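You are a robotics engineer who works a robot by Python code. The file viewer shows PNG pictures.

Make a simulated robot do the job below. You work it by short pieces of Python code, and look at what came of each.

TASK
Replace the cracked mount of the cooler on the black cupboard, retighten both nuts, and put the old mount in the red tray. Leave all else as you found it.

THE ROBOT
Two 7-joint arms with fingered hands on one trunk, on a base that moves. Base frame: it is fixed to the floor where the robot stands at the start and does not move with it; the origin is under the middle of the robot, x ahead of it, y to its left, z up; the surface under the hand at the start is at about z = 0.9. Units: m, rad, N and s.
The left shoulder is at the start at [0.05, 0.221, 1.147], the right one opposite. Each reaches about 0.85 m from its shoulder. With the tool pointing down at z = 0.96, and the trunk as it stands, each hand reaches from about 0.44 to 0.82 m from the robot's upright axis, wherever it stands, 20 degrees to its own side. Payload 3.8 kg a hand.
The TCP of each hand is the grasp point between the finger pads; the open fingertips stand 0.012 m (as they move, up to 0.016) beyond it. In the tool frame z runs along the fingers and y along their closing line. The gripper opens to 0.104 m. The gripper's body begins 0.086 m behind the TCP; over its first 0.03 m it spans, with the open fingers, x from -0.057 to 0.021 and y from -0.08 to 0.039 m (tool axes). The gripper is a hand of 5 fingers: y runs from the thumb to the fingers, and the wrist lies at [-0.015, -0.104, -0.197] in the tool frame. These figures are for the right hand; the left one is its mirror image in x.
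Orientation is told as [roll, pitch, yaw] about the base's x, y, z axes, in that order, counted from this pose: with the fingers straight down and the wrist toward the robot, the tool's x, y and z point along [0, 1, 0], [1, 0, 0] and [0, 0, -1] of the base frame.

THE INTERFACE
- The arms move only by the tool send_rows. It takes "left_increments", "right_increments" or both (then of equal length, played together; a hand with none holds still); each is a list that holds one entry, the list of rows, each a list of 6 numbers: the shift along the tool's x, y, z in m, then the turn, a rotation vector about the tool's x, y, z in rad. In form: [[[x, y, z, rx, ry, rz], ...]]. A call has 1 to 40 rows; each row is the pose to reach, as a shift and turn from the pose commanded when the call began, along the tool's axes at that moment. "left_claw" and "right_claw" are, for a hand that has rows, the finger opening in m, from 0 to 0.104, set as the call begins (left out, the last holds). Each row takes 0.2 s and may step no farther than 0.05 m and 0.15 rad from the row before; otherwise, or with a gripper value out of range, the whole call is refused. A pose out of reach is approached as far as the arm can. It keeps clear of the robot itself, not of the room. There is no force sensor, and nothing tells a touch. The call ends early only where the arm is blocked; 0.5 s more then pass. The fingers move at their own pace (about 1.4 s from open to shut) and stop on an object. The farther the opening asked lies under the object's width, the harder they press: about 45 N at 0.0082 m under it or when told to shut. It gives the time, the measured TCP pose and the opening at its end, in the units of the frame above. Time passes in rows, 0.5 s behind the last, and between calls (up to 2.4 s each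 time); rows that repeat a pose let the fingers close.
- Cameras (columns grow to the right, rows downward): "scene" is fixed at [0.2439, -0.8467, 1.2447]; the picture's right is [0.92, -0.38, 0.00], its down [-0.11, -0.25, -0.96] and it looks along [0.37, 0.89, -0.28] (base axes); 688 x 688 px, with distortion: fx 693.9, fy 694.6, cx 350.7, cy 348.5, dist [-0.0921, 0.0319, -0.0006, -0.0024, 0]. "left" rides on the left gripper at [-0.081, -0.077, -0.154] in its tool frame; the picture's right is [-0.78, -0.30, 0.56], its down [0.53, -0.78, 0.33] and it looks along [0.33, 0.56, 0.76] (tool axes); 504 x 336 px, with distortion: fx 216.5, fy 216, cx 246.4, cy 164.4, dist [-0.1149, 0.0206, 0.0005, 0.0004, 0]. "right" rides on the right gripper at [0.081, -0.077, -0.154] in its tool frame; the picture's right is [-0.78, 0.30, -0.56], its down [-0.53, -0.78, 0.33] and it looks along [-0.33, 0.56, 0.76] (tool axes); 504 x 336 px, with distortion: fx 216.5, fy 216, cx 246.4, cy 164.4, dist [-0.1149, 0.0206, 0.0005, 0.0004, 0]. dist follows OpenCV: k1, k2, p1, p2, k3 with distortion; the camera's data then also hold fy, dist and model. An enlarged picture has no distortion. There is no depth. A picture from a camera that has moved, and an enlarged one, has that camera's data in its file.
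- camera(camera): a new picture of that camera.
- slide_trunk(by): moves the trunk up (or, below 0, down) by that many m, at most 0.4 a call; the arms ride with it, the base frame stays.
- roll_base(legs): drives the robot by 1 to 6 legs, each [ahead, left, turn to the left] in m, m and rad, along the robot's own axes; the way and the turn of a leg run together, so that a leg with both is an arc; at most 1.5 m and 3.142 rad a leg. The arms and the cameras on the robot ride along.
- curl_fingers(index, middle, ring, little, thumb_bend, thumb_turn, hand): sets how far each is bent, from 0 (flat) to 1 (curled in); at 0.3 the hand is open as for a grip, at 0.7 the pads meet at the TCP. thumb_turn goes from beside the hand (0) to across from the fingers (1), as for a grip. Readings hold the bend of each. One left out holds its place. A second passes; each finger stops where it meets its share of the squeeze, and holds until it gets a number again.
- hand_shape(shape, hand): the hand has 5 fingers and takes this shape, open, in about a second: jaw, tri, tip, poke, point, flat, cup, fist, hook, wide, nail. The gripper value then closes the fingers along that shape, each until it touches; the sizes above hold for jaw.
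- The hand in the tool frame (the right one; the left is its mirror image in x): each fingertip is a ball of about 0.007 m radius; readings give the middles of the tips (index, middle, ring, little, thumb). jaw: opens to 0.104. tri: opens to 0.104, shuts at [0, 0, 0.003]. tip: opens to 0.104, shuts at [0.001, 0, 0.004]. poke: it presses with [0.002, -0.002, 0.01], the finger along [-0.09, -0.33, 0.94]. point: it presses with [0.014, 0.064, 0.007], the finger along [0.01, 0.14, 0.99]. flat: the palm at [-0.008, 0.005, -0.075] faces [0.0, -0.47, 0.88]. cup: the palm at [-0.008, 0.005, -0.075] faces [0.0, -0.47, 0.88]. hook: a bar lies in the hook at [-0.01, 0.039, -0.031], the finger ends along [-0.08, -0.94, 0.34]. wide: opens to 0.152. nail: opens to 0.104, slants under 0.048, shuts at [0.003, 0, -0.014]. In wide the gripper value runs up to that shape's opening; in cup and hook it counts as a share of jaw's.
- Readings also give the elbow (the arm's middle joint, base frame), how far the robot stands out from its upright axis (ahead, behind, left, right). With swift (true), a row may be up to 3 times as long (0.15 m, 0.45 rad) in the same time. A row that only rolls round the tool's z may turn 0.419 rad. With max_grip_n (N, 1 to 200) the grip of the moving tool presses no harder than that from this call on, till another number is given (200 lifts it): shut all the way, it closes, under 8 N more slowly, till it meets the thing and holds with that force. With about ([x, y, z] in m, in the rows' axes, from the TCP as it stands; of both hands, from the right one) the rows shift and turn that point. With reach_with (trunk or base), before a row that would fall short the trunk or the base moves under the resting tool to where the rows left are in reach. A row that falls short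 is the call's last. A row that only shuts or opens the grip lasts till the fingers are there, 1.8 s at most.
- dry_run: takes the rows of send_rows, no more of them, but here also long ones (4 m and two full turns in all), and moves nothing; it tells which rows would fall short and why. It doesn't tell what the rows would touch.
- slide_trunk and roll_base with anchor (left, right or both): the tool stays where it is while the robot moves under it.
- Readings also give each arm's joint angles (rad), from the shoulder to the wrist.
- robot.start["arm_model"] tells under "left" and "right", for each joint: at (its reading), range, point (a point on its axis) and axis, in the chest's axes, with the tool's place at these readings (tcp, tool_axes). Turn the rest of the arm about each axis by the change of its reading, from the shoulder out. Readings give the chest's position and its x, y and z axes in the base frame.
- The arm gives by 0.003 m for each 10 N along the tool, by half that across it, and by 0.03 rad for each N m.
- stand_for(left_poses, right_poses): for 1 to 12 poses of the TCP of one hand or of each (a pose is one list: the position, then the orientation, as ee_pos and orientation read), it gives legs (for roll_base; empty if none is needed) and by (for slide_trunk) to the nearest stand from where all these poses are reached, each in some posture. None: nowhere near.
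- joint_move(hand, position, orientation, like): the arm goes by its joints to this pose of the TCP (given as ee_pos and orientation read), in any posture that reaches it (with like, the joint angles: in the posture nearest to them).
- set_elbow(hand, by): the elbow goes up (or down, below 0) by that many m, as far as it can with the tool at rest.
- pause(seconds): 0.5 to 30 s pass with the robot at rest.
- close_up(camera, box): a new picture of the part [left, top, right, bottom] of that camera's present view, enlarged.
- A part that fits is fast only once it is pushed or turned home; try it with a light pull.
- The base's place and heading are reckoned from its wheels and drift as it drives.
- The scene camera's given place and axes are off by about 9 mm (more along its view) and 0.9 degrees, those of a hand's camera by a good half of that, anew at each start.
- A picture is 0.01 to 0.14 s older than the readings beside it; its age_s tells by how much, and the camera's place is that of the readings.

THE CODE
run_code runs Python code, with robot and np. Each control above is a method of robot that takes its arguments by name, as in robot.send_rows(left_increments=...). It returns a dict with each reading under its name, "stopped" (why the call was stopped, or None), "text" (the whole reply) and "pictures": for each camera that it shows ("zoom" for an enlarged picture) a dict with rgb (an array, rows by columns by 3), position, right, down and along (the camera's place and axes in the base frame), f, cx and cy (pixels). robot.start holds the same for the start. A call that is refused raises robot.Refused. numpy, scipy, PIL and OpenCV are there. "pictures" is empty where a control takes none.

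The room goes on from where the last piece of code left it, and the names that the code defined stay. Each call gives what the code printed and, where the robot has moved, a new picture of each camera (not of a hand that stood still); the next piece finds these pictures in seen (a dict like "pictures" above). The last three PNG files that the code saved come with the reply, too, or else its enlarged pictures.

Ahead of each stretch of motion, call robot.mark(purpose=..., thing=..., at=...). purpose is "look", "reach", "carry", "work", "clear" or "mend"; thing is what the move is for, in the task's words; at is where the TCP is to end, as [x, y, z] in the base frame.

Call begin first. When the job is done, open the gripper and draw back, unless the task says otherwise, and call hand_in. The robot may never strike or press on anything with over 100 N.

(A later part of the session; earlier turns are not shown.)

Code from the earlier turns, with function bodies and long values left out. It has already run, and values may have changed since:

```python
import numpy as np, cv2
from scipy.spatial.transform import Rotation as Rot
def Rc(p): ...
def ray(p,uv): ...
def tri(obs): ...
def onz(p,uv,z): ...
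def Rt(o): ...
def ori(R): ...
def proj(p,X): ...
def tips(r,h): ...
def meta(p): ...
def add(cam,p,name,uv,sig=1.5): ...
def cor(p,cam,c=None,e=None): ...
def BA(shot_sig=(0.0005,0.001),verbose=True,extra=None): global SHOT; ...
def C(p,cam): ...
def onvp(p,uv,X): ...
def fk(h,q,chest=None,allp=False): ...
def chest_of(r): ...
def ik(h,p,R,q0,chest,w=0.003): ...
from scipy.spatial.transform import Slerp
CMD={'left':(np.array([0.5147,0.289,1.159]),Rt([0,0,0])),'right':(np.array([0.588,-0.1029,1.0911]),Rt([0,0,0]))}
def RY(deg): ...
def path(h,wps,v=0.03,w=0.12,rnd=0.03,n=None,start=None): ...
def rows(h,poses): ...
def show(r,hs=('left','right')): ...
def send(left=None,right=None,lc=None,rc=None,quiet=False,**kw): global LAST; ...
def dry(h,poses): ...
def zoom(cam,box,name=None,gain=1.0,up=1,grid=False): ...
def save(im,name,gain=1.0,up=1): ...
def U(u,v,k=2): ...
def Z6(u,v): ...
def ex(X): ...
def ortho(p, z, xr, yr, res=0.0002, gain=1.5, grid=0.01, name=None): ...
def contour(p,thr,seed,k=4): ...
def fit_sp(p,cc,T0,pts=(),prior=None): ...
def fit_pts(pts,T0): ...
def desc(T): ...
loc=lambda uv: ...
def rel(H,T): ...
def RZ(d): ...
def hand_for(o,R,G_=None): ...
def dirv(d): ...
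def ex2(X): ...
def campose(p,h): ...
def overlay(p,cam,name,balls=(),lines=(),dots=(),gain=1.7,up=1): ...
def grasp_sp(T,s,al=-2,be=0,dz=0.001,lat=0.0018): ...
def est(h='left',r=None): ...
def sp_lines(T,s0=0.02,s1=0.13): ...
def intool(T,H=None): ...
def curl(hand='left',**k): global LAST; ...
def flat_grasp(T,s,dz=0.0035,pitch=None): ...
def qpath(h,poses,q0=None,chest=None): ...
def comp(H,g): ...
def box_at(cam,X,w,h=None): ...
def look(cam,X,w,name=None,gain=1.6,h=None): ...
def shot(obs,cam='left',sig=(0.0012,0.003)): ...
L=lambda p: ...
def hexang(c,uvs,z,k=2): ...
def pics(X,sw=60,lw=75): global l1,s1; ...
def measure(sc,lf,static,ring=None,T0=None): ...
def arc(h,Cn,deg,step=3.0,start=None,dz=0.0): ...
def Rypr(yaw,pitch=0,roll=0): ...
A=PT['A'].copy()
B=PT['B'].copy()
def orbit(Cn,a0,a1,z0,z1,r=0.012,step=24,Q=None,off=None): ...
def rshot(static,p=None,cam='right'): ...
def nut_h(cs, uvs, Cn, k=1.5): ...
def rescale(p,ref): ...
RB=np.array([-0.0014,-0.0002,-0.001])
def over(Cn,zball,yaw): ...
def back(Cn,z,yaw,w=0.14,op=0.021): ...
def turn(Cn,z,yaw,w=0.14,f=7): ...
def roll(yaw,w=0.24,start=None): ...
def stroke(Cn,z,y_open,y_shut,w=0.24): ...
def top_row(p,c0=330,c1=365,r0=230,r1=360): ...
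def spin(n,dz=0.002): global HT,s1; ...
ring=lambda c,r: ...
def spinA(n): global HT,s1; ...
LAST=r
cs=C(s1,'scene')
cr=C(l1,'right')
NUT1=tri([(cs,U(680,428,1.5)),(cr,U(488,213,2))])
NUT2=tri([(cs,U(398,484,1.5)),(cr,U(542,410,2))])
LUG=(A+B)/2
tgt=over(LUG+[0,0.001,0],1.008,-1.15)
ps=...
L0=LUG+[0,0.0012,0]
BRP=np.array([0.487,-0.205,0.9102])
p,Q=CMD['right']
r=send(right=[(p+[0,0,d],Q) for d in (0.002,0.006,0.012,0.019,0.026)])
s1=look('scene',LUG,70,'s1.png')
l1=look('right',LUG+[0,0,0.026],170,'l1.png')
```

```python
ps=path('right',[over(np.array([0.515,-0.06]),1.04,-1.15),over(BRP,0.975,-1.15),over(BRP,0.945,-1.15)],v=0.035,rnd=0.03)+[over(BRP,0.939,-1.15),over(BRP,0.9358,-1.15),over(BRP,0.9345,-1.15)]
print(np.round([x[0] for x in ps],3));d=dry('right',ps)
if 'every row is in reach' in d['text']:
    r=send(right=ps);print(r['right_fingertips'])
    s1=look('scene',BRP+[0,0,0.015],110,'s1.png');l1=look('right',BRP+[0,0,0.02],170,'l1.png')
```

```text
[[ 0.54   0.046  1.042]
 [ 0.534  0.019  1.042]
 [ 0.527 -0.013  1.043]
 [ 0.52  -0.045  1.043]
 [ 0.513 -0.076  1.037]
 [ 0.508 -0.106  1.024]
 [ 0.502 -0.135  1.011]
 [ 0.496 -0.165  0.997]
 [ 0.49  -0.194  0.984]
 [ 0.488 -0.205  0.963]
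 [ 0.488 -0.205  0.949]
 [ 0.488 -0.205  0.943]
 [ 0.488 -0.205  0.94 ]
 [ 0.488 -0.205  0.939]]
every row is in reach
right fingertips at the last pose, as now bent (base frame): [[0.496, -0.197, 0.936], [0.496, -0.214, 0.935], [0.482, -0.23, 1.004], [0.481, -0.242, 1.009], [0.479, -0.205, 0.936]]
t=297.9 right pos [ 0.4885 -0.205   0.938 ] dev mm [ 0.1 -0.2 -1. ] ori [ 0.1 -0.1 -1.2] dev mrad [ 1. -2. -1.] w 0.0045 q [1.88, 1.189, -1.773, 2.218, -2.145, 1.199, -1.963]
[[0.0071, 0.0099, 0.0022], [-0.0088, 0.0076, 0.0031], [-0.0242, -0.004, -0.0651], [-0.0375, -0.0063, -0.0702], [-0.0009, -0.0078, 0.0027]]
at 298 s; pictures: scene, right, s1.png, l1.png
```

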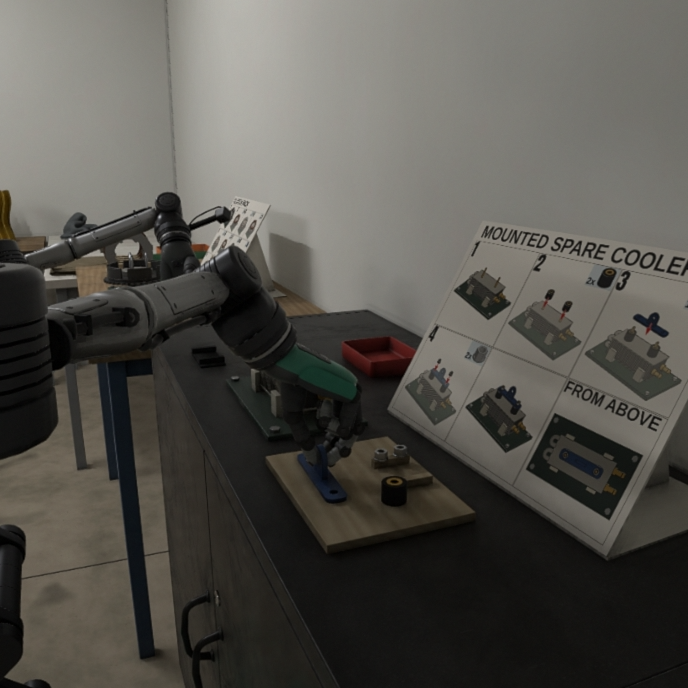

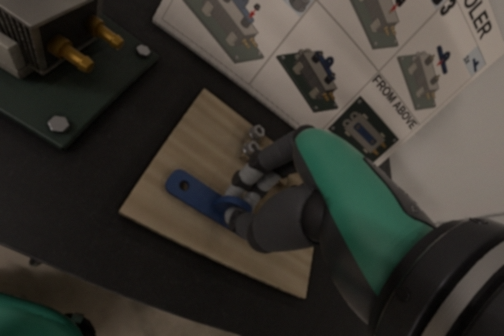

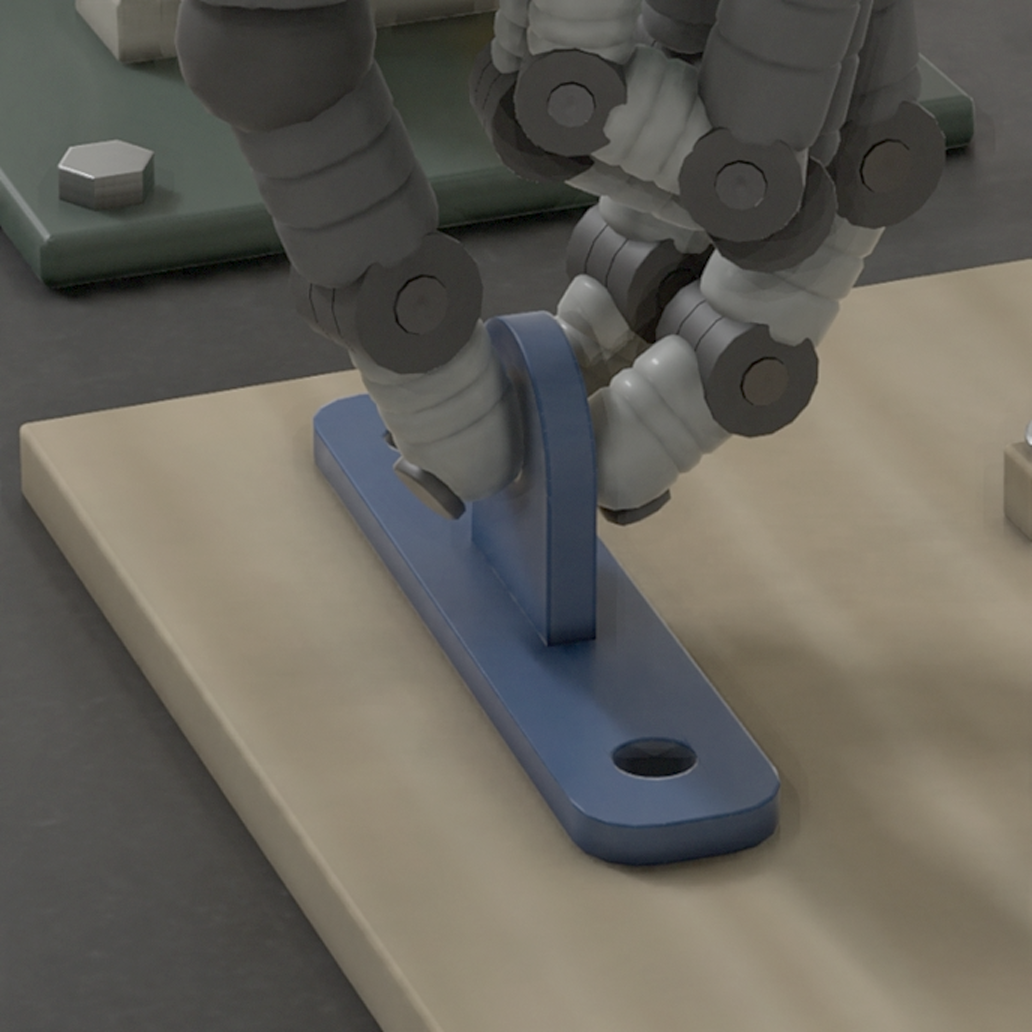

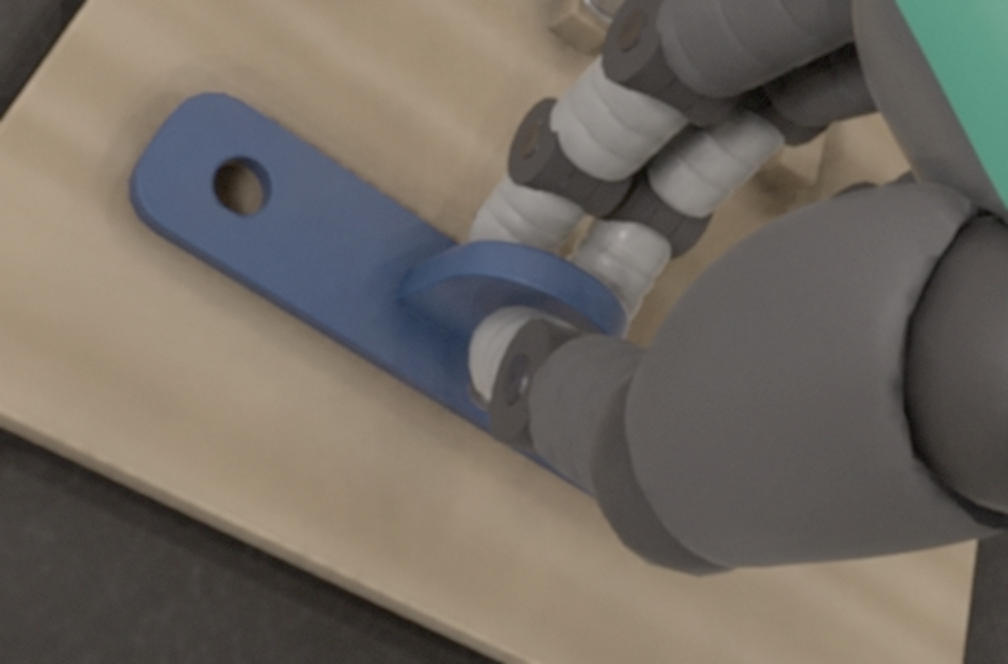

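```python
s2=look('scene',np.array([0.748,0.18,0.92]),100,'s2.png')
cs=C(s2,'scene')
ch=chest_of(LAST)
q0=np.array([1.85,0.1,-1.55,1.0,-1.8,1.3,-2.2])
def hand_balls(op=0.005):
    # (tool xyz, radius) with a 27 mm grip, opened by op per side
    t=[((0,-0.019-op,0.003),0.008),((0,-0.024-op,0.008),0.004),((0,-0.025-op,-0.007),0.008),((0,-0.030-op,-0.017),0.010),((0,-0.034-op,-0.03),0.011),((0,-0.039-op,-0.045),0.013)]
    for x in (0.008,-0.009):
        t+=[((x,0.018+op,0.003),0.0075),((x,0.022+op,0.008),0.004),((x,0.033+op,-0.009),0.008),((x,0.043+op,-0.033),0.009)]
    t+=[((-0.027,0.03,-0.03),0.009),((-0.043,0.025,-0.036),0.009),((-0.027,0.002,-0.035),0.008)]
    return np.array([a for a,b in t]),np.array([b for a,b in t])
HB,HR=hand_balls()
def wall_clear(P,R):
    x0,x1,y0,y1=0.7025,0.793,0.1135,0.246
    d=np.minimum.reduce([abs(P[:,0]-x0-.0015),abs(P[:,0]-x1+.0015),abs(P[:,1]-y0-.0015),abs(P[:,1]-y1+.0015)])-0.002
    dz=np.maximum(P[:,2]-0.930,0);return min((np.hypot(np.maximum(d,0),dz)-R).min(),(P[:,2]-0.903-R).min())
res=[]
for yaw in (30,40,50,60,70):
  for tilt in (10,15,20,25,30):
    for x in (0.735,0.742,0.75):
      for y in (0.15,0.16,0.17):
        R=Rot.from_rotvec(-np.radians(tilt)*dirv(28+90)).as_matrix()@RY(yaw)
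        t=np.radians(tilt);z=0.903+0.0135*np.sin(t)+(0.0165+0.0035)*np.cos(t)
        p=np.array([x,y,z]);c=wall_clear(p+HB@R.T,HR)
        if c>0.002:
            q,e=ik('right',p,R,q0,ch)
            res.append((tilt,yaw,x,y,round(z,4),round(c*1e3,1),round(e*1e3,1),*np.round(q,2)))
for x in res:
    if x[6]<0.5:print(np.array(x))
```

```text
at 298 s; pictures: s2.png
```

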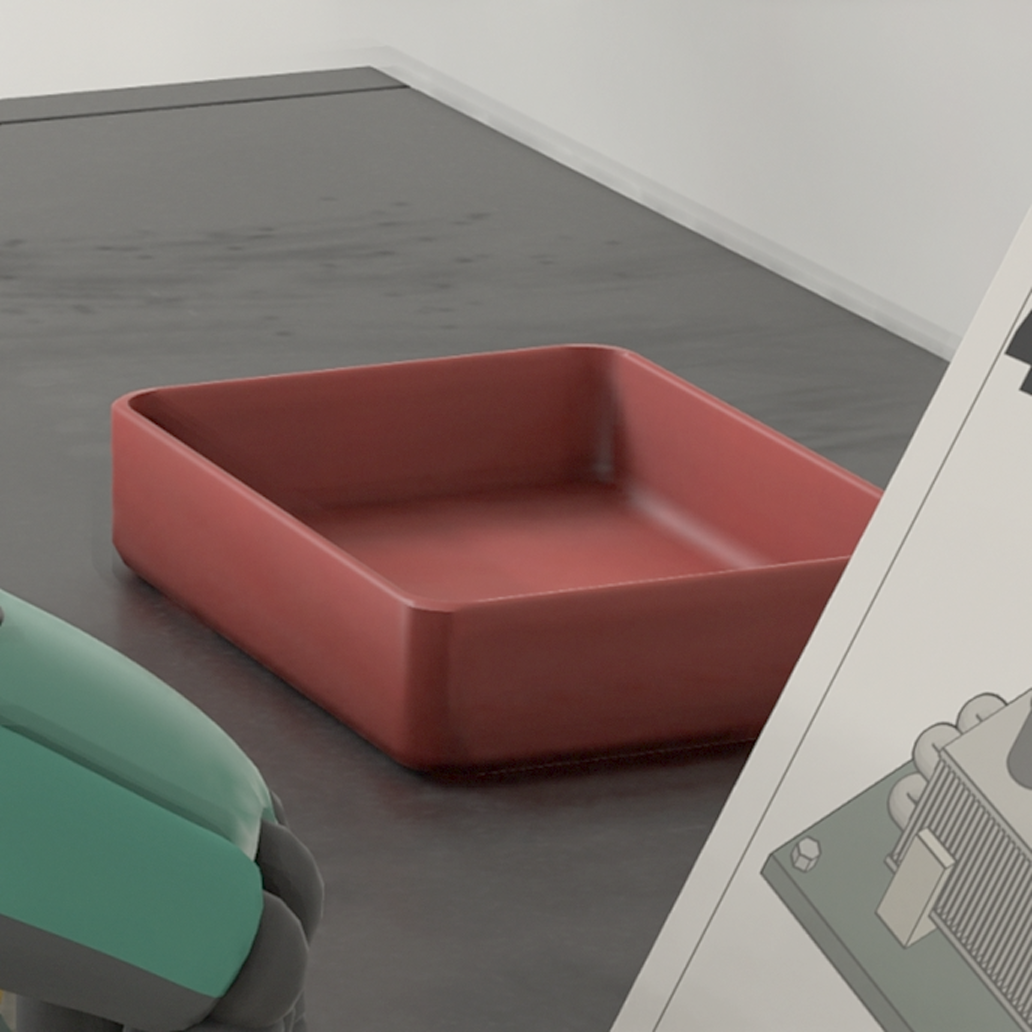

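```python
for x in sorted(res,key=lambda x:x[6])[:25]:print(np.array(x))
print(len(res))
for uv in [(112,410),(405,603),(445,612),(150,390),(570,345),(625,349),(878,488),(848,556)]: print(uv,onz(cs,U(*uv,1.5),0.930))
```

```text
[30.     70.      0.742   0.17    0.9271  2.4    19.3     1.67   -0.34   -2.53    0.2    -2.8    -0.52   -1.54  ]
[20.     40.      0.75    0.16    0.9264  2.2    24.4     1.67   -0.2    -1.86    0.52   -1.58    0.39   -2.97  ]
[25.     70.      0.735   0.17    0.9268  2.6    25.      1.73   -0.3    -2.54    0.32   -2.83   -0.52   -1.47  ]
[30.     70.      0.75    0.17    0.9271  2.4    25.9     1.67   -0.33   -2.53    0.2    -2.8    -0.52   -1.55  ]
[20.     40.      0.75    0.17    0.9264  2.2    26.9     1.67   -0.23   -1.86    0.48   -1.58    0.39   -2.97  ]
[25.     70.      0.742   0.17    0.9268  3.5    30.3     1.72   -0.31   -2.54    0.3    -2.83   -0.53   -1.47  ]
[10.    30.     0.75   0.15   0.925  2.9   30.5    1.65  -0.31  -1.72   0.29  -1.6    0.62  -2.97 ]
[10.    30.     0.75   0.16   0.925  2.9   34.1    1.65  -0.34  -1.71   0.27  -1.61   0.61  -2.97 ]
[15.     40.      0.75    0.16    0.9258  3.7    35.8     1.68   -0.2    -1.83    0.52   -1.58    0.48   -2.97  ]
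[25.     70.      0.75    0.17    0.9268  3.5    36.4     1.72   -0.31   -2.54    0.28   -2.83   -0.53   -1.48  ]
[10.    30.     0.75   0.17   0.925  2.9   37.9    1.64  -0.36  -1.7    0.24  -1.63   0.61  -2.97 ]
[15.     40.      0.75    0.17    0.9258  3.7    38.3     1.68   -0.23   -1.83    0.49   -1.58    0.48   -2.97  ]
[20.     50.      0.75    0.16    0.9264  2.7    46.3     1.73   -0.11   -1.96    0.7    -1.58    0.31   -2.97  ]
[20.     50.      0.75    0.17    0.9264  2.7    47.8     1.73   -0.14   -1.96    0.67   -1.58    0.32   -2.97  ]
[10.    40.     0.75   0.16   0.925  4.5   47.9    1.69  -0.21  -1.81   0.51  -1.58   0.56  -2.97 ]
[10.    40.     0.75   0.17   0.925  4.5   50.4    1.69  -0.23  -1.81   0.49  -1.58   0.56  -2.97 ]
[15.     50.      0.75    0.16    0.9258  4.1    58.3     1.74   -0.11   -1.93    0.71   -1.57    0.4    -2.97  ]
[25.     60.      0.75    0.17    0.9268  2.2    59.      1.79   -0.1    -2.12    0.8    -1.58    0.13   -2.97  ]
[15.     50.      0.75    0.17    0.9258  4.1    59.9     1.73   -0.14   -1.92    0.68   -1.57    0.41   -2.97  ]
[10.    50.     0.742  0.16   0.925  2.9   65.3    1.74  -0.11  -1.88   0.72  -1.57   0.5   -2.97 ]
[10.    50.     0.742  0.17   0.925  2.9   66.9    1.74  -0.14  -1.88   0.69  -1.57   0.5   -2.97 ]
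[20.     60.      0.742   0.17    0.9264  3.5    67.      1.8    -0.09   -2.08    0.83   -1.57    0.23   -2.97  ]
[10.    50.     0.75   0.16   0.925  5.5   70.8    1.74  -0.12  -1.89   0.7   -1.57   0.49  -2.97 ]
[20.     60.      0.75    0.17    0.9264  3.5    72.      1.8    -0.09   -2.08    0.81   -1.57    0.22   -2.97  ]
[10.    50.     0.75   0.17   0.925  5.5   72.3    1.74  -0.14  -1.89   0.68  -1.57   0.49  -2.97 ]
40
(112, 410) [0.6986 0.2398 0.93  ]
(405, 603) [0.6974 0.1166 0.93  ]
(445, 612) [0.7011 0.1098 0.93  ]
(150, 390) [0.7098 0.2493 0.93  ]
(570, 345) [0.7908 0.2482 0.93  ]
(625, 349) [0.7986 0.2419 0.93  ]
(878, 488) [0.7974 0.1453 0.93  ]
(848, 556) [0.774  0.1123 0.93  ]
at 298 s; pictures: none, as the robot has not moved
```

```python
def wall_clear(P,R):
    x0,x1,y0,y1=0.6985,0.7965,0.1115,0.2485
    d=np.minimum.reduce([abs(P[:,0]-x0),abs(P[:,0]-x1),abs(P[:,1]-y0),abs(P[:,1]-y1)])-0.0015
    dz=np.maximum(P[:,2]-0.930,0);return min((np.hypot(np.maximum(d,0),dz)-R).min(),(P[:,2]-0.903-R).min())
HB,HR=hand_balls(0.003)
res=[]
for yaw in (0,10,20,30):
  for tilt in (10,15,20,25,30):
    for x in (0.735,0.742,0.75,0.758):
      for y in (0.137,0.145,0.153):
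       for dz in (0,0.004):
        R=Rot.from_rotvec(-np.radians(tilt)*dirv(28+90)).as_matrix()@RY(yaw)
        t=np.radians(tilt);z=0.903+0.0135*np.sin(t)+(0.017+0.0035)*np.cos(t)+dz
        p=np.array([x,y,z]);c=wall_clear(p+HB@R.T,HR)
        if c>0.002:
            q,e=ik('right',p,R,q0,ch)
            res.append((tilt,yaw,x,y,dz,round(z,4),round(c*1e3,1),round(e*1e3,1),*np.round(q,2)))
np.set_printoptions(linewidth=200)
for x in sorted(res,key=lambda x:x[7])[:25]:print(np.array(x))
print(robot.stand_for(right_poses=[[0.748,0.15,0.925,0,0,0.4]]))
```

```text
[25.      0.      0.75    0.137   0.004   0.9313  3.8     0.1     1.64   -0.28   -1.81    0.46   -2.32    0.66   -1.8   ]
[30.      0.      0.758   0.137   0.004   0.9315  5.1     0.1     1.62   -0.25   -1.81    0.51   -2.5     0.61   -1.62  ]
[30.      0.      0.758   0.145   0.004   0.9315  5.1     0.1     1.61   -0.31   -1.85    0.42   -2.44    0.58   -1.65  ]
[25.     10.      0.75    0.137   0.004   0.9313  3.6     0.1     1.63   -0.21   -1.77    0.55   -2.32    0.57   -1.97  ]
[25.     10.      0.75    0.145   0.004   0.9313  3.6     0.1     1.63   -0.26   -1.78    0.48   -2.28    0.55   -2.    ]
[30.     10.      0.758   0.137   0.004   0.9315  4.7     0.1     1.6    -0.18   -1.75    0.58   -2.54    0.52   -1.79  ]
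[30.     10.      0.758   0.145   0.004   0.9315  4.7     0.1     1.6    -0.23   -1.78    0.52   -2.49    0.5    -1.81  ]
[30.     10.      0.758   0.153   0.004   0.9315  4.7     0.1     1.6    -0.29   -1.81    0.43   -2.43    0.47   -1.84  ]
[25.     20.      0.75    0.145   0.004   0.9313  3.8     0.1     1.62   -0.21   -1.74    0.51   -2.18    0.46   -2.27  ]
[30.     20.      0.758   0.145   0.004   0.9315  4.2     0.1     1.59   -0.19   -1.73    0.54   -2.42    0.39   -2.07  ]
[30.     20.      0.758   0.153   0.004   0.9315  4.2     0.1     1.59   -0.24   -1.76    0.46   -2.36    0.37   -2.1   ]
[25.     10.      0.75    0.153   0.004   0.9313  3.6     0.2     1.62   -0.32   -1.8     0.37   -2.22    0.53   -2.06  ]
[25.     10.      0.758   0.137   0.      0.9273  2.2     0.2     1.61   -0.29   -1.78    0.38   -2.21    0.51   -2.09  ]
[25.     10.      0.758   0.137   0.004   0.9313  6.      0.2     1.62   -0.28   -1.78    0.4    -2.21    0.51   -2.08  ]
[25.     20.      0.75    0.153   0.004   0.9313  3.8     0.2     1.61   -0.27   -1.74    0.42   -2.13    0.44   -2.33  ]
[25.      0.      0.75    0.145   0.004   0.9313  3.8     0.3     1.63   -0.36   -1.83    0.35   -2.25    0.63   -1.85  ]
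[25.     30.      0.75    0.145   0.004   0.9313  3.9     0.3     1.6    -0.2    -1.66    0.47   -1.95    0.39   -2.72  ]
[30.     30.      0.758   0.153   0.004   0.9315  4.1     0.3     1.58   -0.23   -1.72    0.43   -2.04    0.27   -2.59  ]
[25.     30.      0.75    0.153   0.004   0.9313  5.2     0.5     1.59   -0.25   -1.63    0.38   -1.9     0.38   -2.8   ]
[20.     20.      0.75    0.137   0.004   0.9309  2.3     0.6     1.62   -0.29   -1.66    0.32   -1.95    0.52   -2.6   ]
[25.     20.      0.758   0.145   0.004   0.9313  5.7     0.6     1.6    -0.3    -1.71    0.32   -2.03    0.41   -2.48  ]
[20.     10.      0.75    0.137   0.004   0.9309  5.3     0.9     1.62   -0.36   -1.73    0.27   -2.04    0.58   -2.32  ]
[25.     10.      0.758   0.145   0.004   0.9313  6.      0.9     1.6    -0.37   -1.78    0.25   -2.13    0.48   -2.18  ]
[20.     10.      0.75    0.137   0.      0.9269  3.5     1.2     1.61   -0.36   -1.73    0.25   -2.04    0.57   -2.32  ]
[25.     10.      0.758   0.145   0.      0.9273  2.2     1.3     1.59   -0.37   -1.78    0.25   -2.13    0.48   -2.18  ]
{'stopped': None, 'text': 'legs: [[0.075, 0.075, 0.0], [0.0, 0.0, 0.262]]\nby: -0.1', 'legs': [[0.075, 0.075, 0.0], [0.0, 0.0, 0.262]], 'by': -0.1, 'pictures': {}}
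at 298 s; pictures: scene
```

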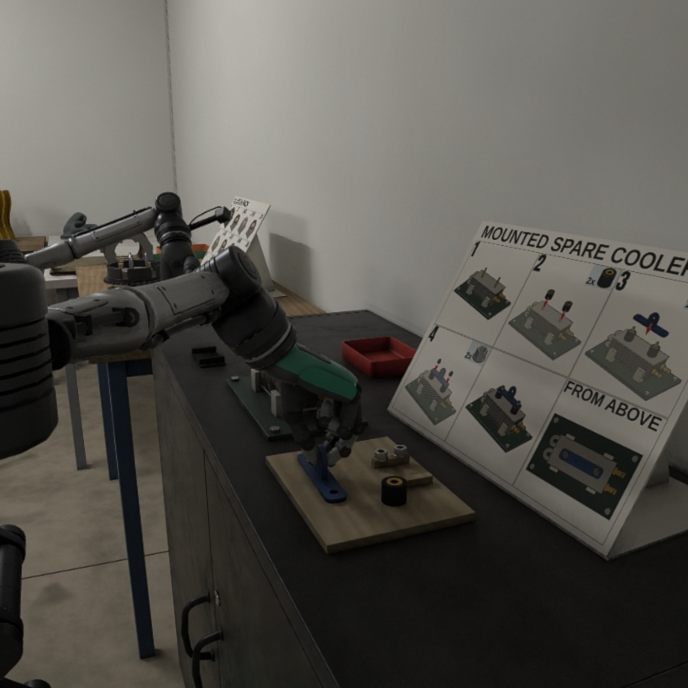

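```python
BR_PUT=CMD['right'];p,Q=BR_PUT
robot.mark(purpose='clear',thing='blue bracket, laid on the board',at=list(p+[0,0,0.03]))
r=send(right=[(p,Q),(p+[0,0,0.006],Q)],rc=0.040,quiet=True)
MA=A-0.0009*dirv(10)
tgt=over(MA,0.9808,10)
robot.mark(purpose='reach',thing='cracked mount',at=list(tgt[0]))
ps=path('right',[(p+[0,0.005,0.05],Q),over(np.array([0.515,-0.06]),1.03,4),over(MA,1.035,10),over(MA,0.993,10)],v=0.04,w=0.13,rnd=0.03)+[over(MA,0.985,10),tgt]
print(np.round([x[0] for x in ps],3))
r=send(right=ps);print(r['right_fingertips'])
s1=look('scene',A-[0,0,0.015],70,'s1.png');l1=look('right',A-[0,0,0.015],150,'l1.png')
```

```text
[[ 0.488 -0.203  0.961]
 [ 0.49  -0.193  0.987]
 [ 0.496 -0.161  1.002]
 [ 0.503 -0.125  1.013]
 [ 0.51  -0.089  1.025]
 [ 0.517 -0.053  1.033]
 [ 0.524 -0.016  1.036]
 [ 0.53   0.022  1.037]
 [ 0.536  0.06   1.038]
 [ 0.542  0.095  1.036]
 [ 0.543  0.103  1.013]
 [ 0.543  0.103  0.997]
 [ 0.543  0.103  0.989]
 [ 0.543  0.103  0.985]]
t=303.0 right pos [0.5432 0.1039 0.9846] dev mm [ 0.1  0.7 -0.7] ori [-0.2 -0.1  9.8] dev mrad [-3. -2. -4.] w 0.0419 q [1.89, 0.168, -1.679, 1.522, -2.007, 1.279, -1.861]
[[0.0085, 0.0273, 0.0041], [-0.0091, 0.0273, 0.0036], [-0.0252, -0.0072, -0.0542], [-0.0365, -0.0077, -0.0614], [-0.0002, -0.0282, 0.0032]]
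at 303 s; pictures: scene, right, s1.png, l1.png
```

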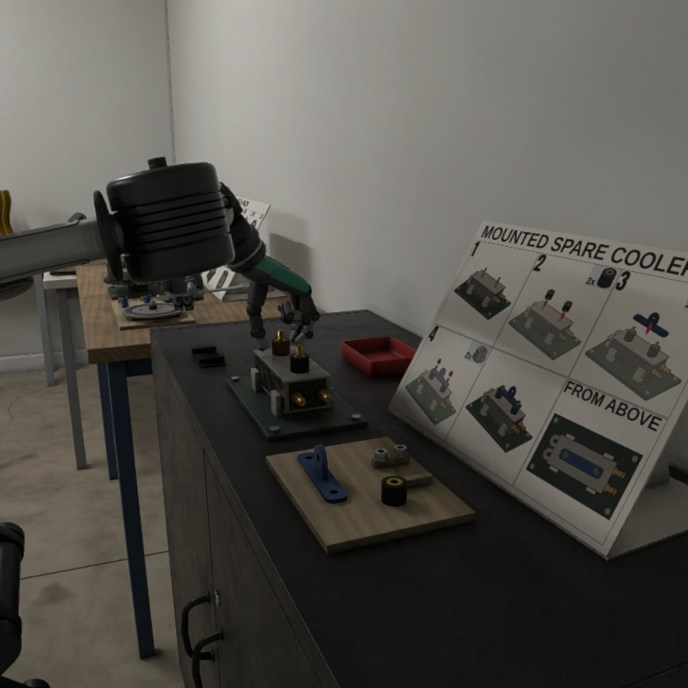

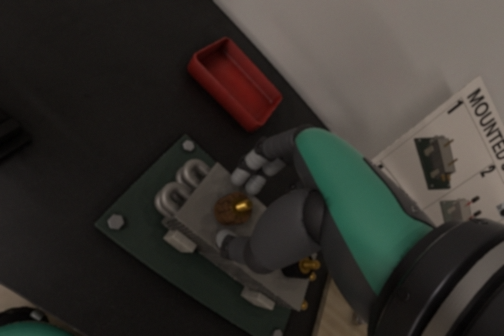

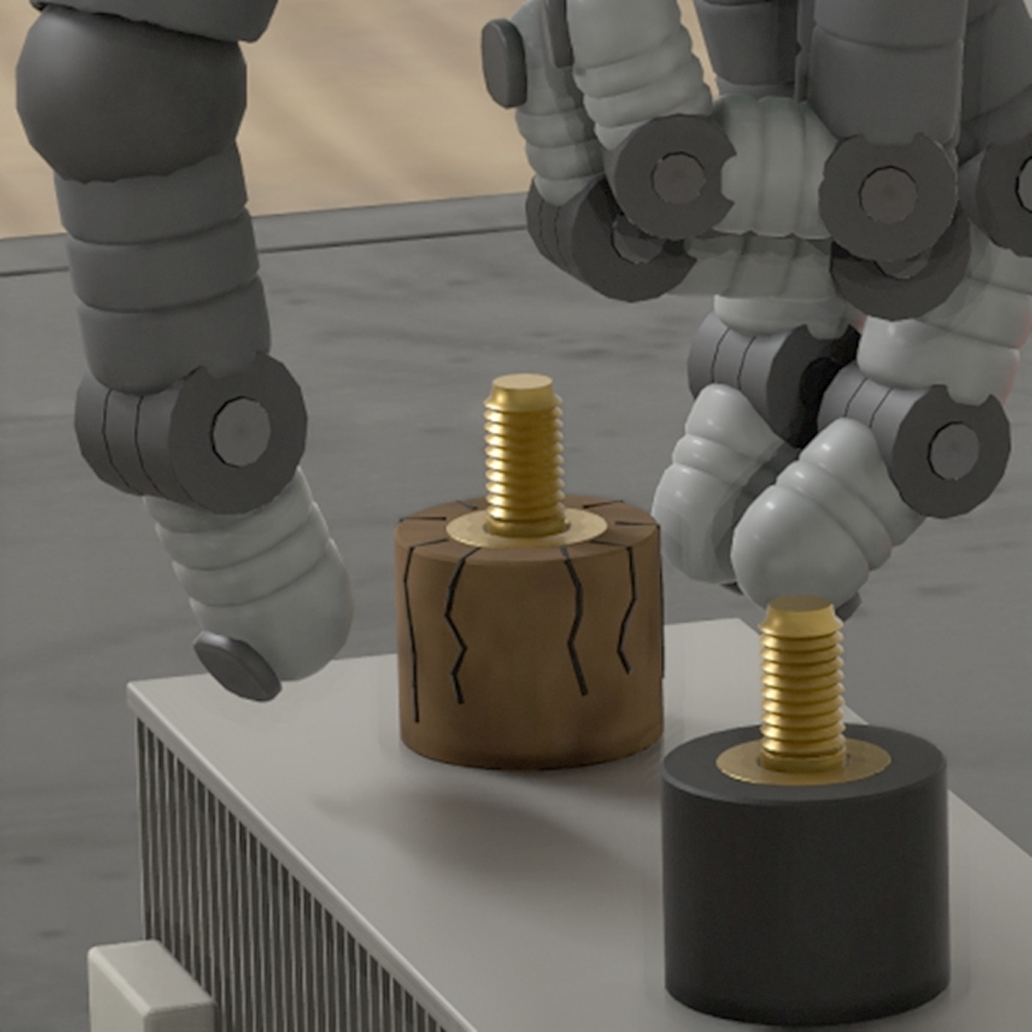

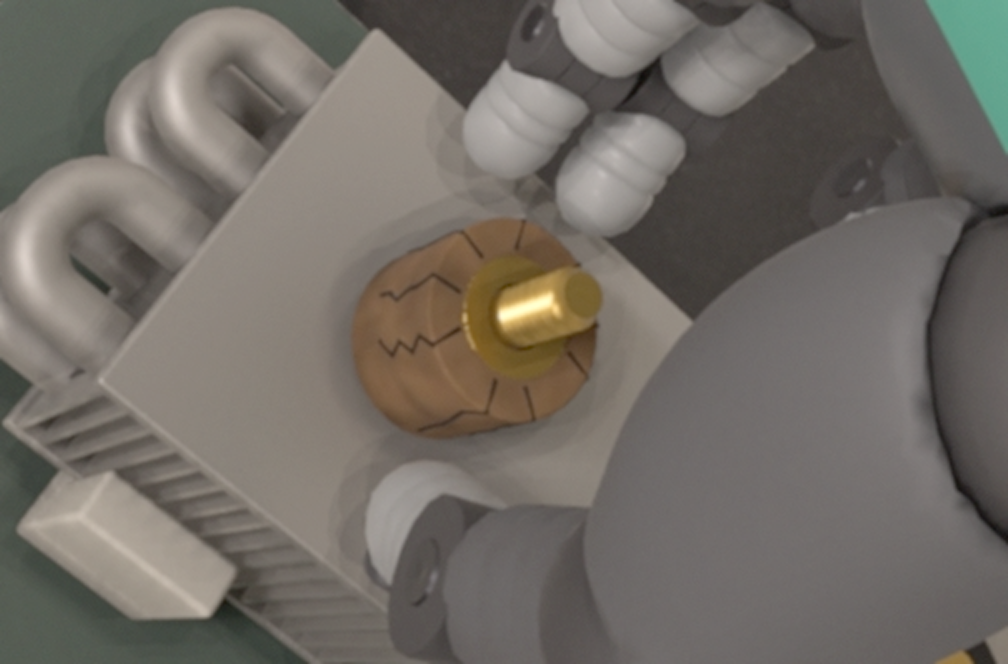

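```python
RT=Rot.from_rotvec(-np.radians(26)*dirv(28+90)).as_matrix()@RY(14);TP=np.array([0.752,0.143,0.930])-RB
r=send(right=[CMD['right']],rc=0.0,max_grip_n=6);print(r['right_fingertips'])
MOUNT_GRIP=CMD['right'];lM0=look('right',A-[0,0,0.015],150,'l0.png')
robot.mark(purpose='carry',thing='cracked mount, to the red tray',at=list(TP))
p,Q=CMD['right']
r=send(right=[(p+[0,0,d],Q) for d in (0.002,0.007,0.015,0.025,0.036,0.046)]);print(r['right_fingertips'])
s1=look('scene',A+[0,0,0.005],70,'s1.png');l1=look('right',A+[0,0,0.03],150,'l1.png')
```

```text
t=304.5 right pos [0.543  0.1039 0.985 ] dev mm [-0.1  0.7 -0.3] ori [-0.2  0.   9.7] dev mrad [-4. -1. -6.] w 0.0224 q [1.89, 0.168, -1.679, 1.522, -2.005, 1.281, -1.861]
[[0.0081, 0.0174, 0.004], [-0.008, 0.0174, 0.0037], [-0.0256, -0.0072, -0.0568], [-0.0355, -0.0081, -0.063], [-0.0004, -0.0196, 0.0035]]
t=306.2 right pos [0.5415 0.1034 1.0304] dev mm [-1.6  0.2 -0.9] ori [-0.2  0.   9.7] dev mrad [-4. -1. -5.] w 0.0222 q [1.953, 0.168, -1.62, 1.499, -1.934, 1.337, -1.915]
[[0.0088, 0.0166, 0.0033], [-0.009, 0.0161, 0.0044], [-0.0251, -0.0052, -0.0637], [-0.0367, -0.0065, -0.07], [-0.0004, -0.0196, 0.0035]]
at 306 s; pictures: scene, right, l0.png, s1.png, l1.png
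```

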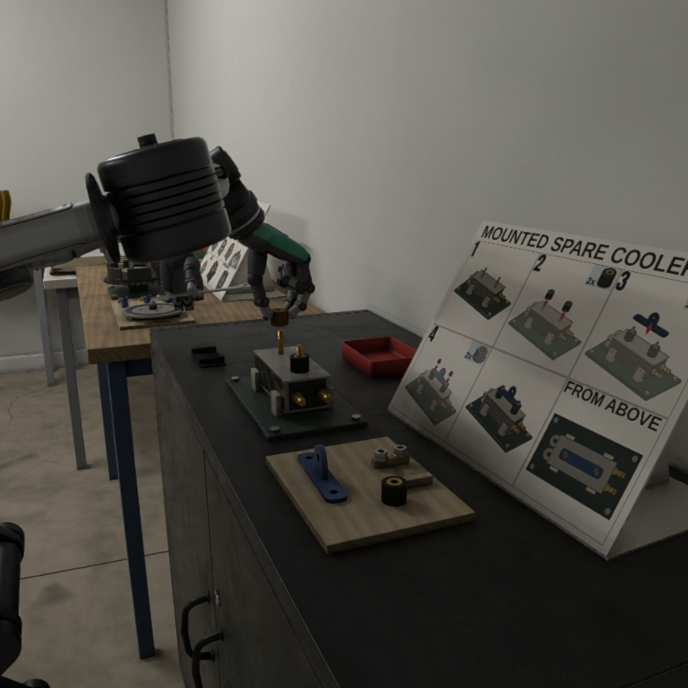

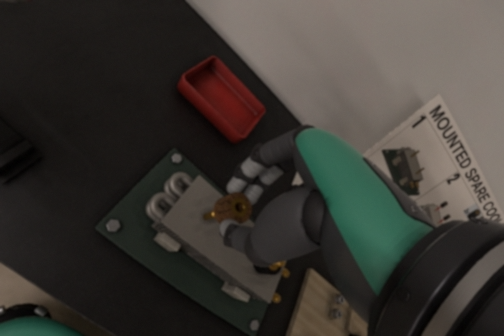

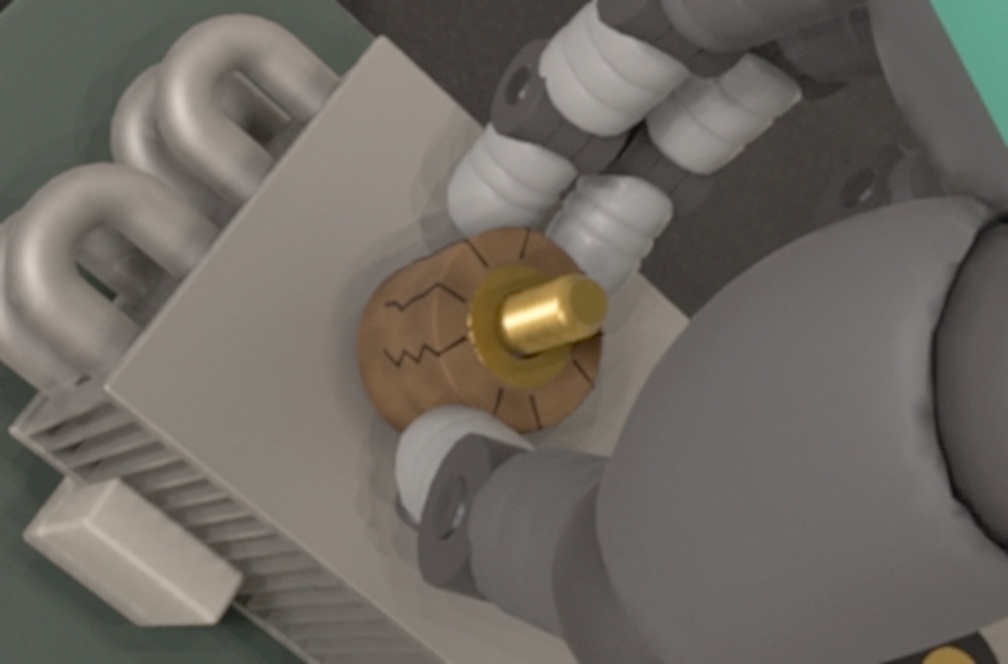

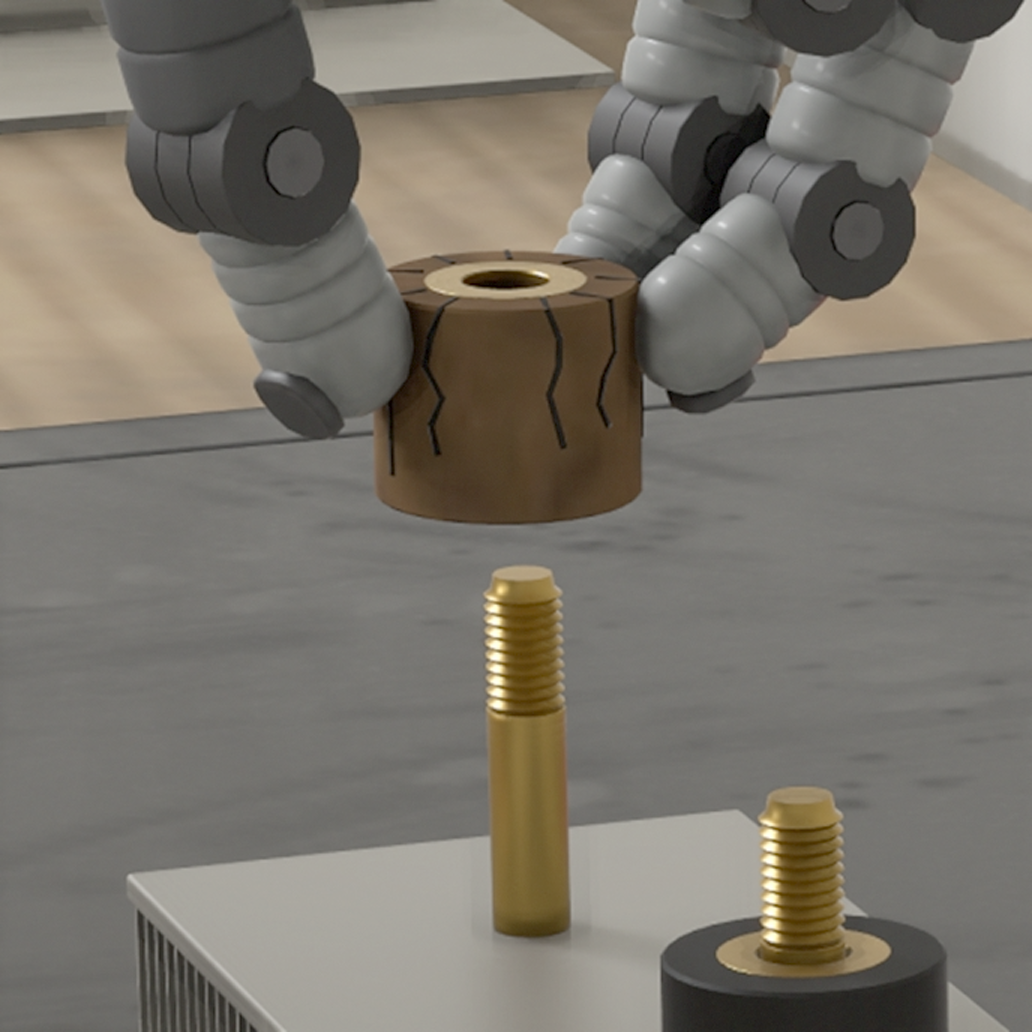

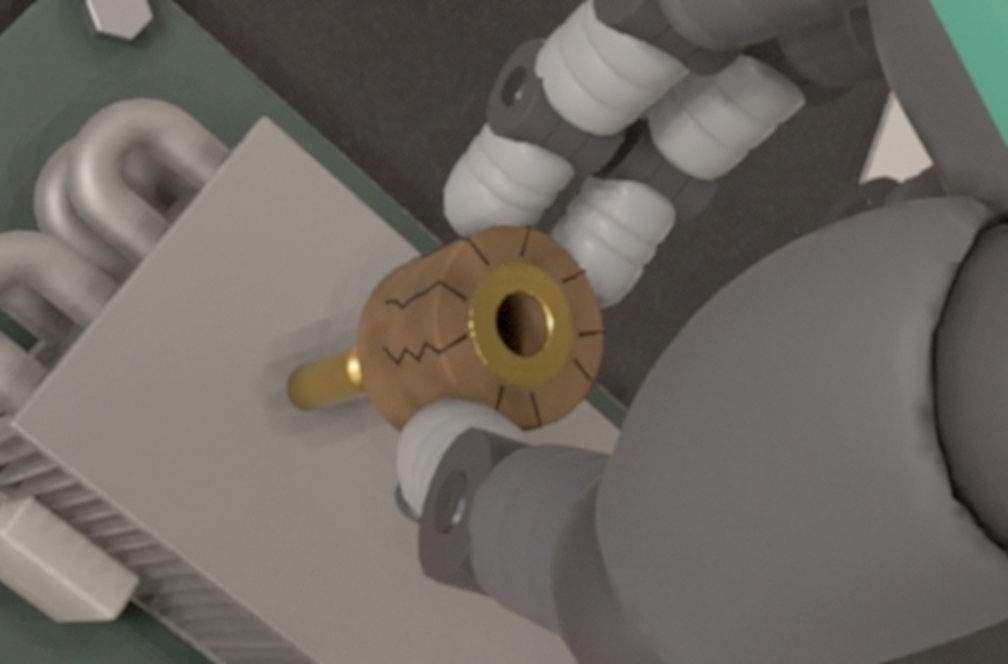

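```python
sM1,lM1=s1,l1
p,Q=CMD['right']
Rm=Slerp([0,1],Rot.from_matrix([Q,RT]))(0.45).as_matrix()
ps=path('right',[(np.array([0.64,0.122,1.03]),Rm),(TP+[-0.004,0,0.055],RT),(TP+[0,0,0.022],RT)],v=0.035,w=0.1,rnd=0.03)
print(np.round([x[0] for x in ps],3));d=dry('right',ps+[(TP+[0,0,0.01],RT),(TP+[0,0,-0.004],RT)])
print('wrist',TP+RT@[-0.015,-0.104,-0.197],'cam',TP+RT@[0.081,-0.077,-0.154])
if 'every row is in reach' in d['text']:
    r=send(right=ps);print(r['right_fingertips'],r['right_elbow'])
    s1=look('scene',TP,110,'s1.png');l1=look('right',TP,240,'l1.png')
```

```text
[[0.557 0.106 1.031]
 [0.584 0.111 1.031]
 [0.617 0.118 1.03 ]
 [0.649 0.124 1.025]
 [0.68  0.13  1.014]
 [0.711 0.136 1.002]
 [0.741 0.141 0.989]
 [0.752 0.143 0.967]
 [0.753 0.143 0.953]]
every row is in reach
right fingertips at the last pose, as now bent (base frame): [[0.765, 0.155, 0.932], [0.77, 0.138, 0.929], [0.73, 0.105, 0.979], [0.73, 0.092, 0.983], [0.737, 0.14, 0.916]]
wrist [0.5892 0.0679 1.0622] cam [0.6044 0.1741 1.0453]
t=308.4 right pos [0.7537 0.1417 0.9517] dev mm [ 0.3 -1.5 -1.3] ori [  6.6 -25.   12.3] dev mrad [-3.  3. -5.] w 0.0222 q [1.632, -0.215, -1.698, 0.52, -2.295, 0.534, -2.115]
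[[0.0088, 0.0166, 0.0033], [-0.009, 0.0161, 0.0044], [-0.0258, -0.0048, -0.0644], [-0.0375, -0.0059, -0.0714], [-0.0004, -0.0196, 0.0035]] [0.326, -0.129, 1.1261]
at 308 s; pictures: scene, right, s1.png, l1.png
```

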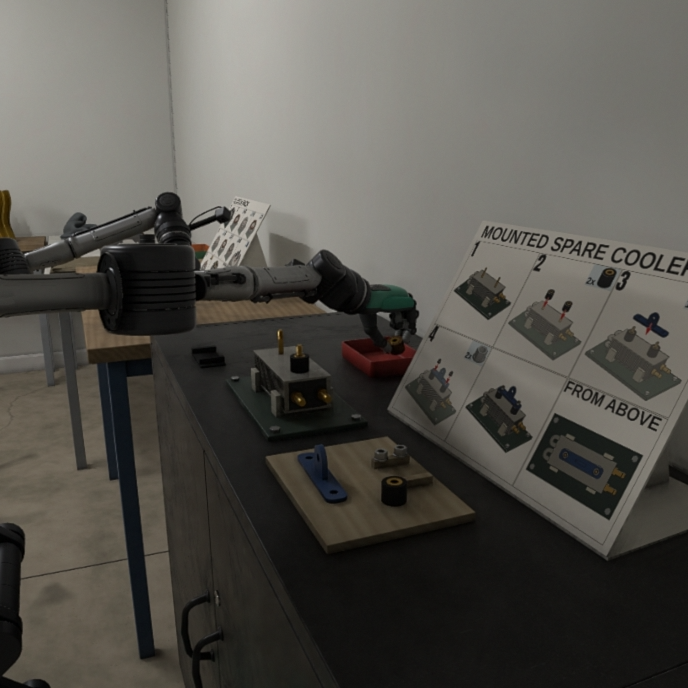

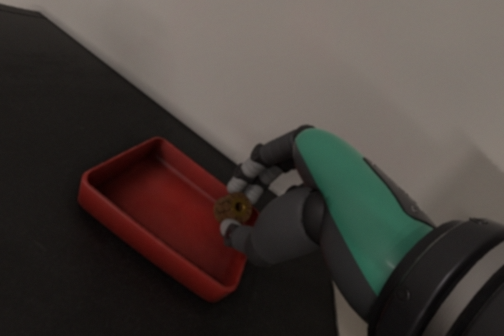

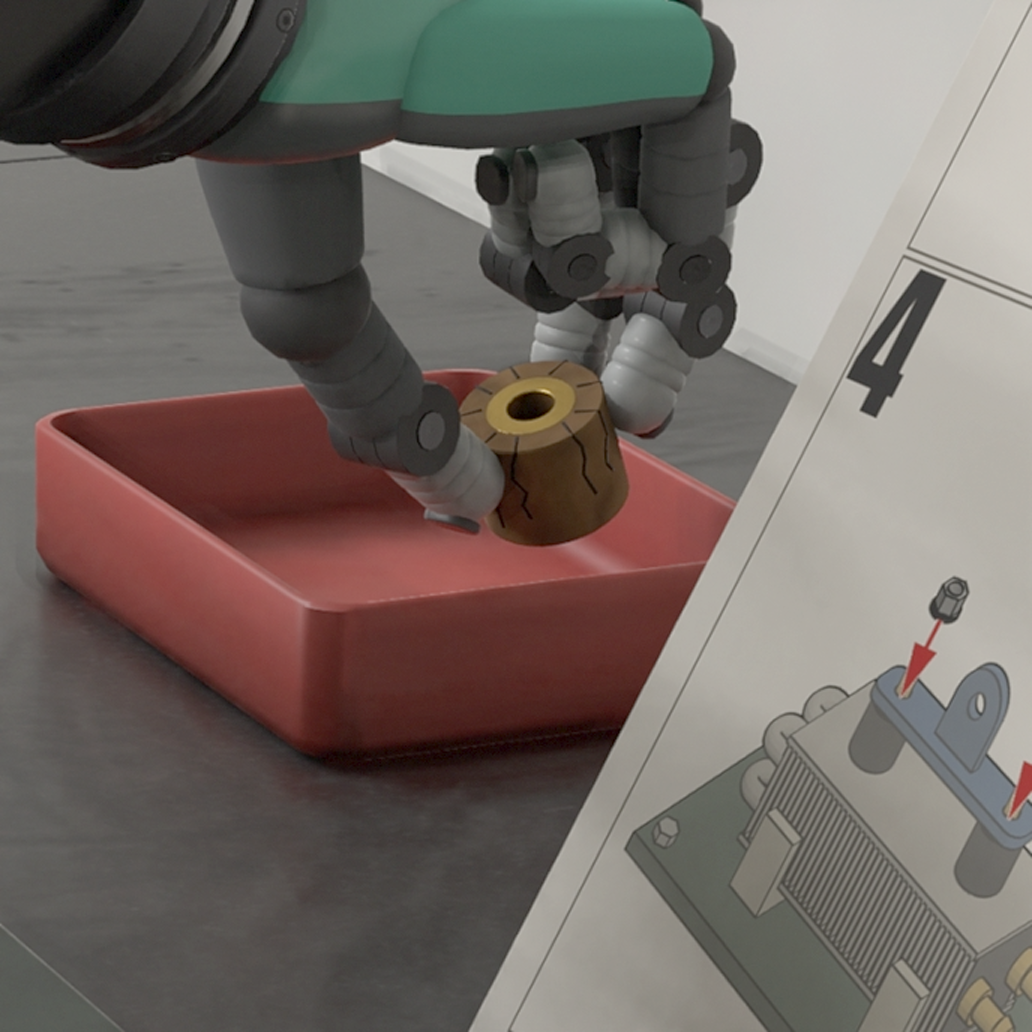

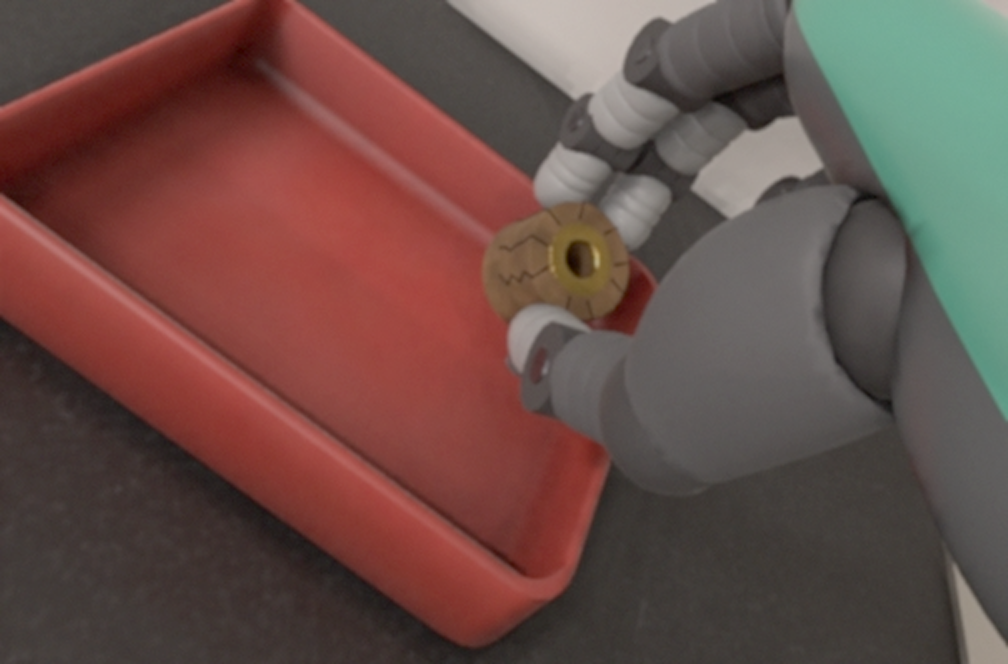

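```python
r=send(right=[(TP+[0.001,0.0005,d],RT) for d in (0.016,0.008,0.002,-0.0015)])
s1=look('scene',TP,110,'s1.png');l1=look('right',TP,240,'l1.png')
```

```text
t=309.6 right pos [0.753  0.1437 0.9284] dev mm [-1.4  0.  -1.1] ori [  6.6 -25.   12.3] dev mrad [-3.  3. -5.] w 0.0222 q [1.592, -0.248, -1.717, 0.463, -2.318, 0.496, -2.096]
at 310 s; pictures: scene, right, s1.png, l1.png
```

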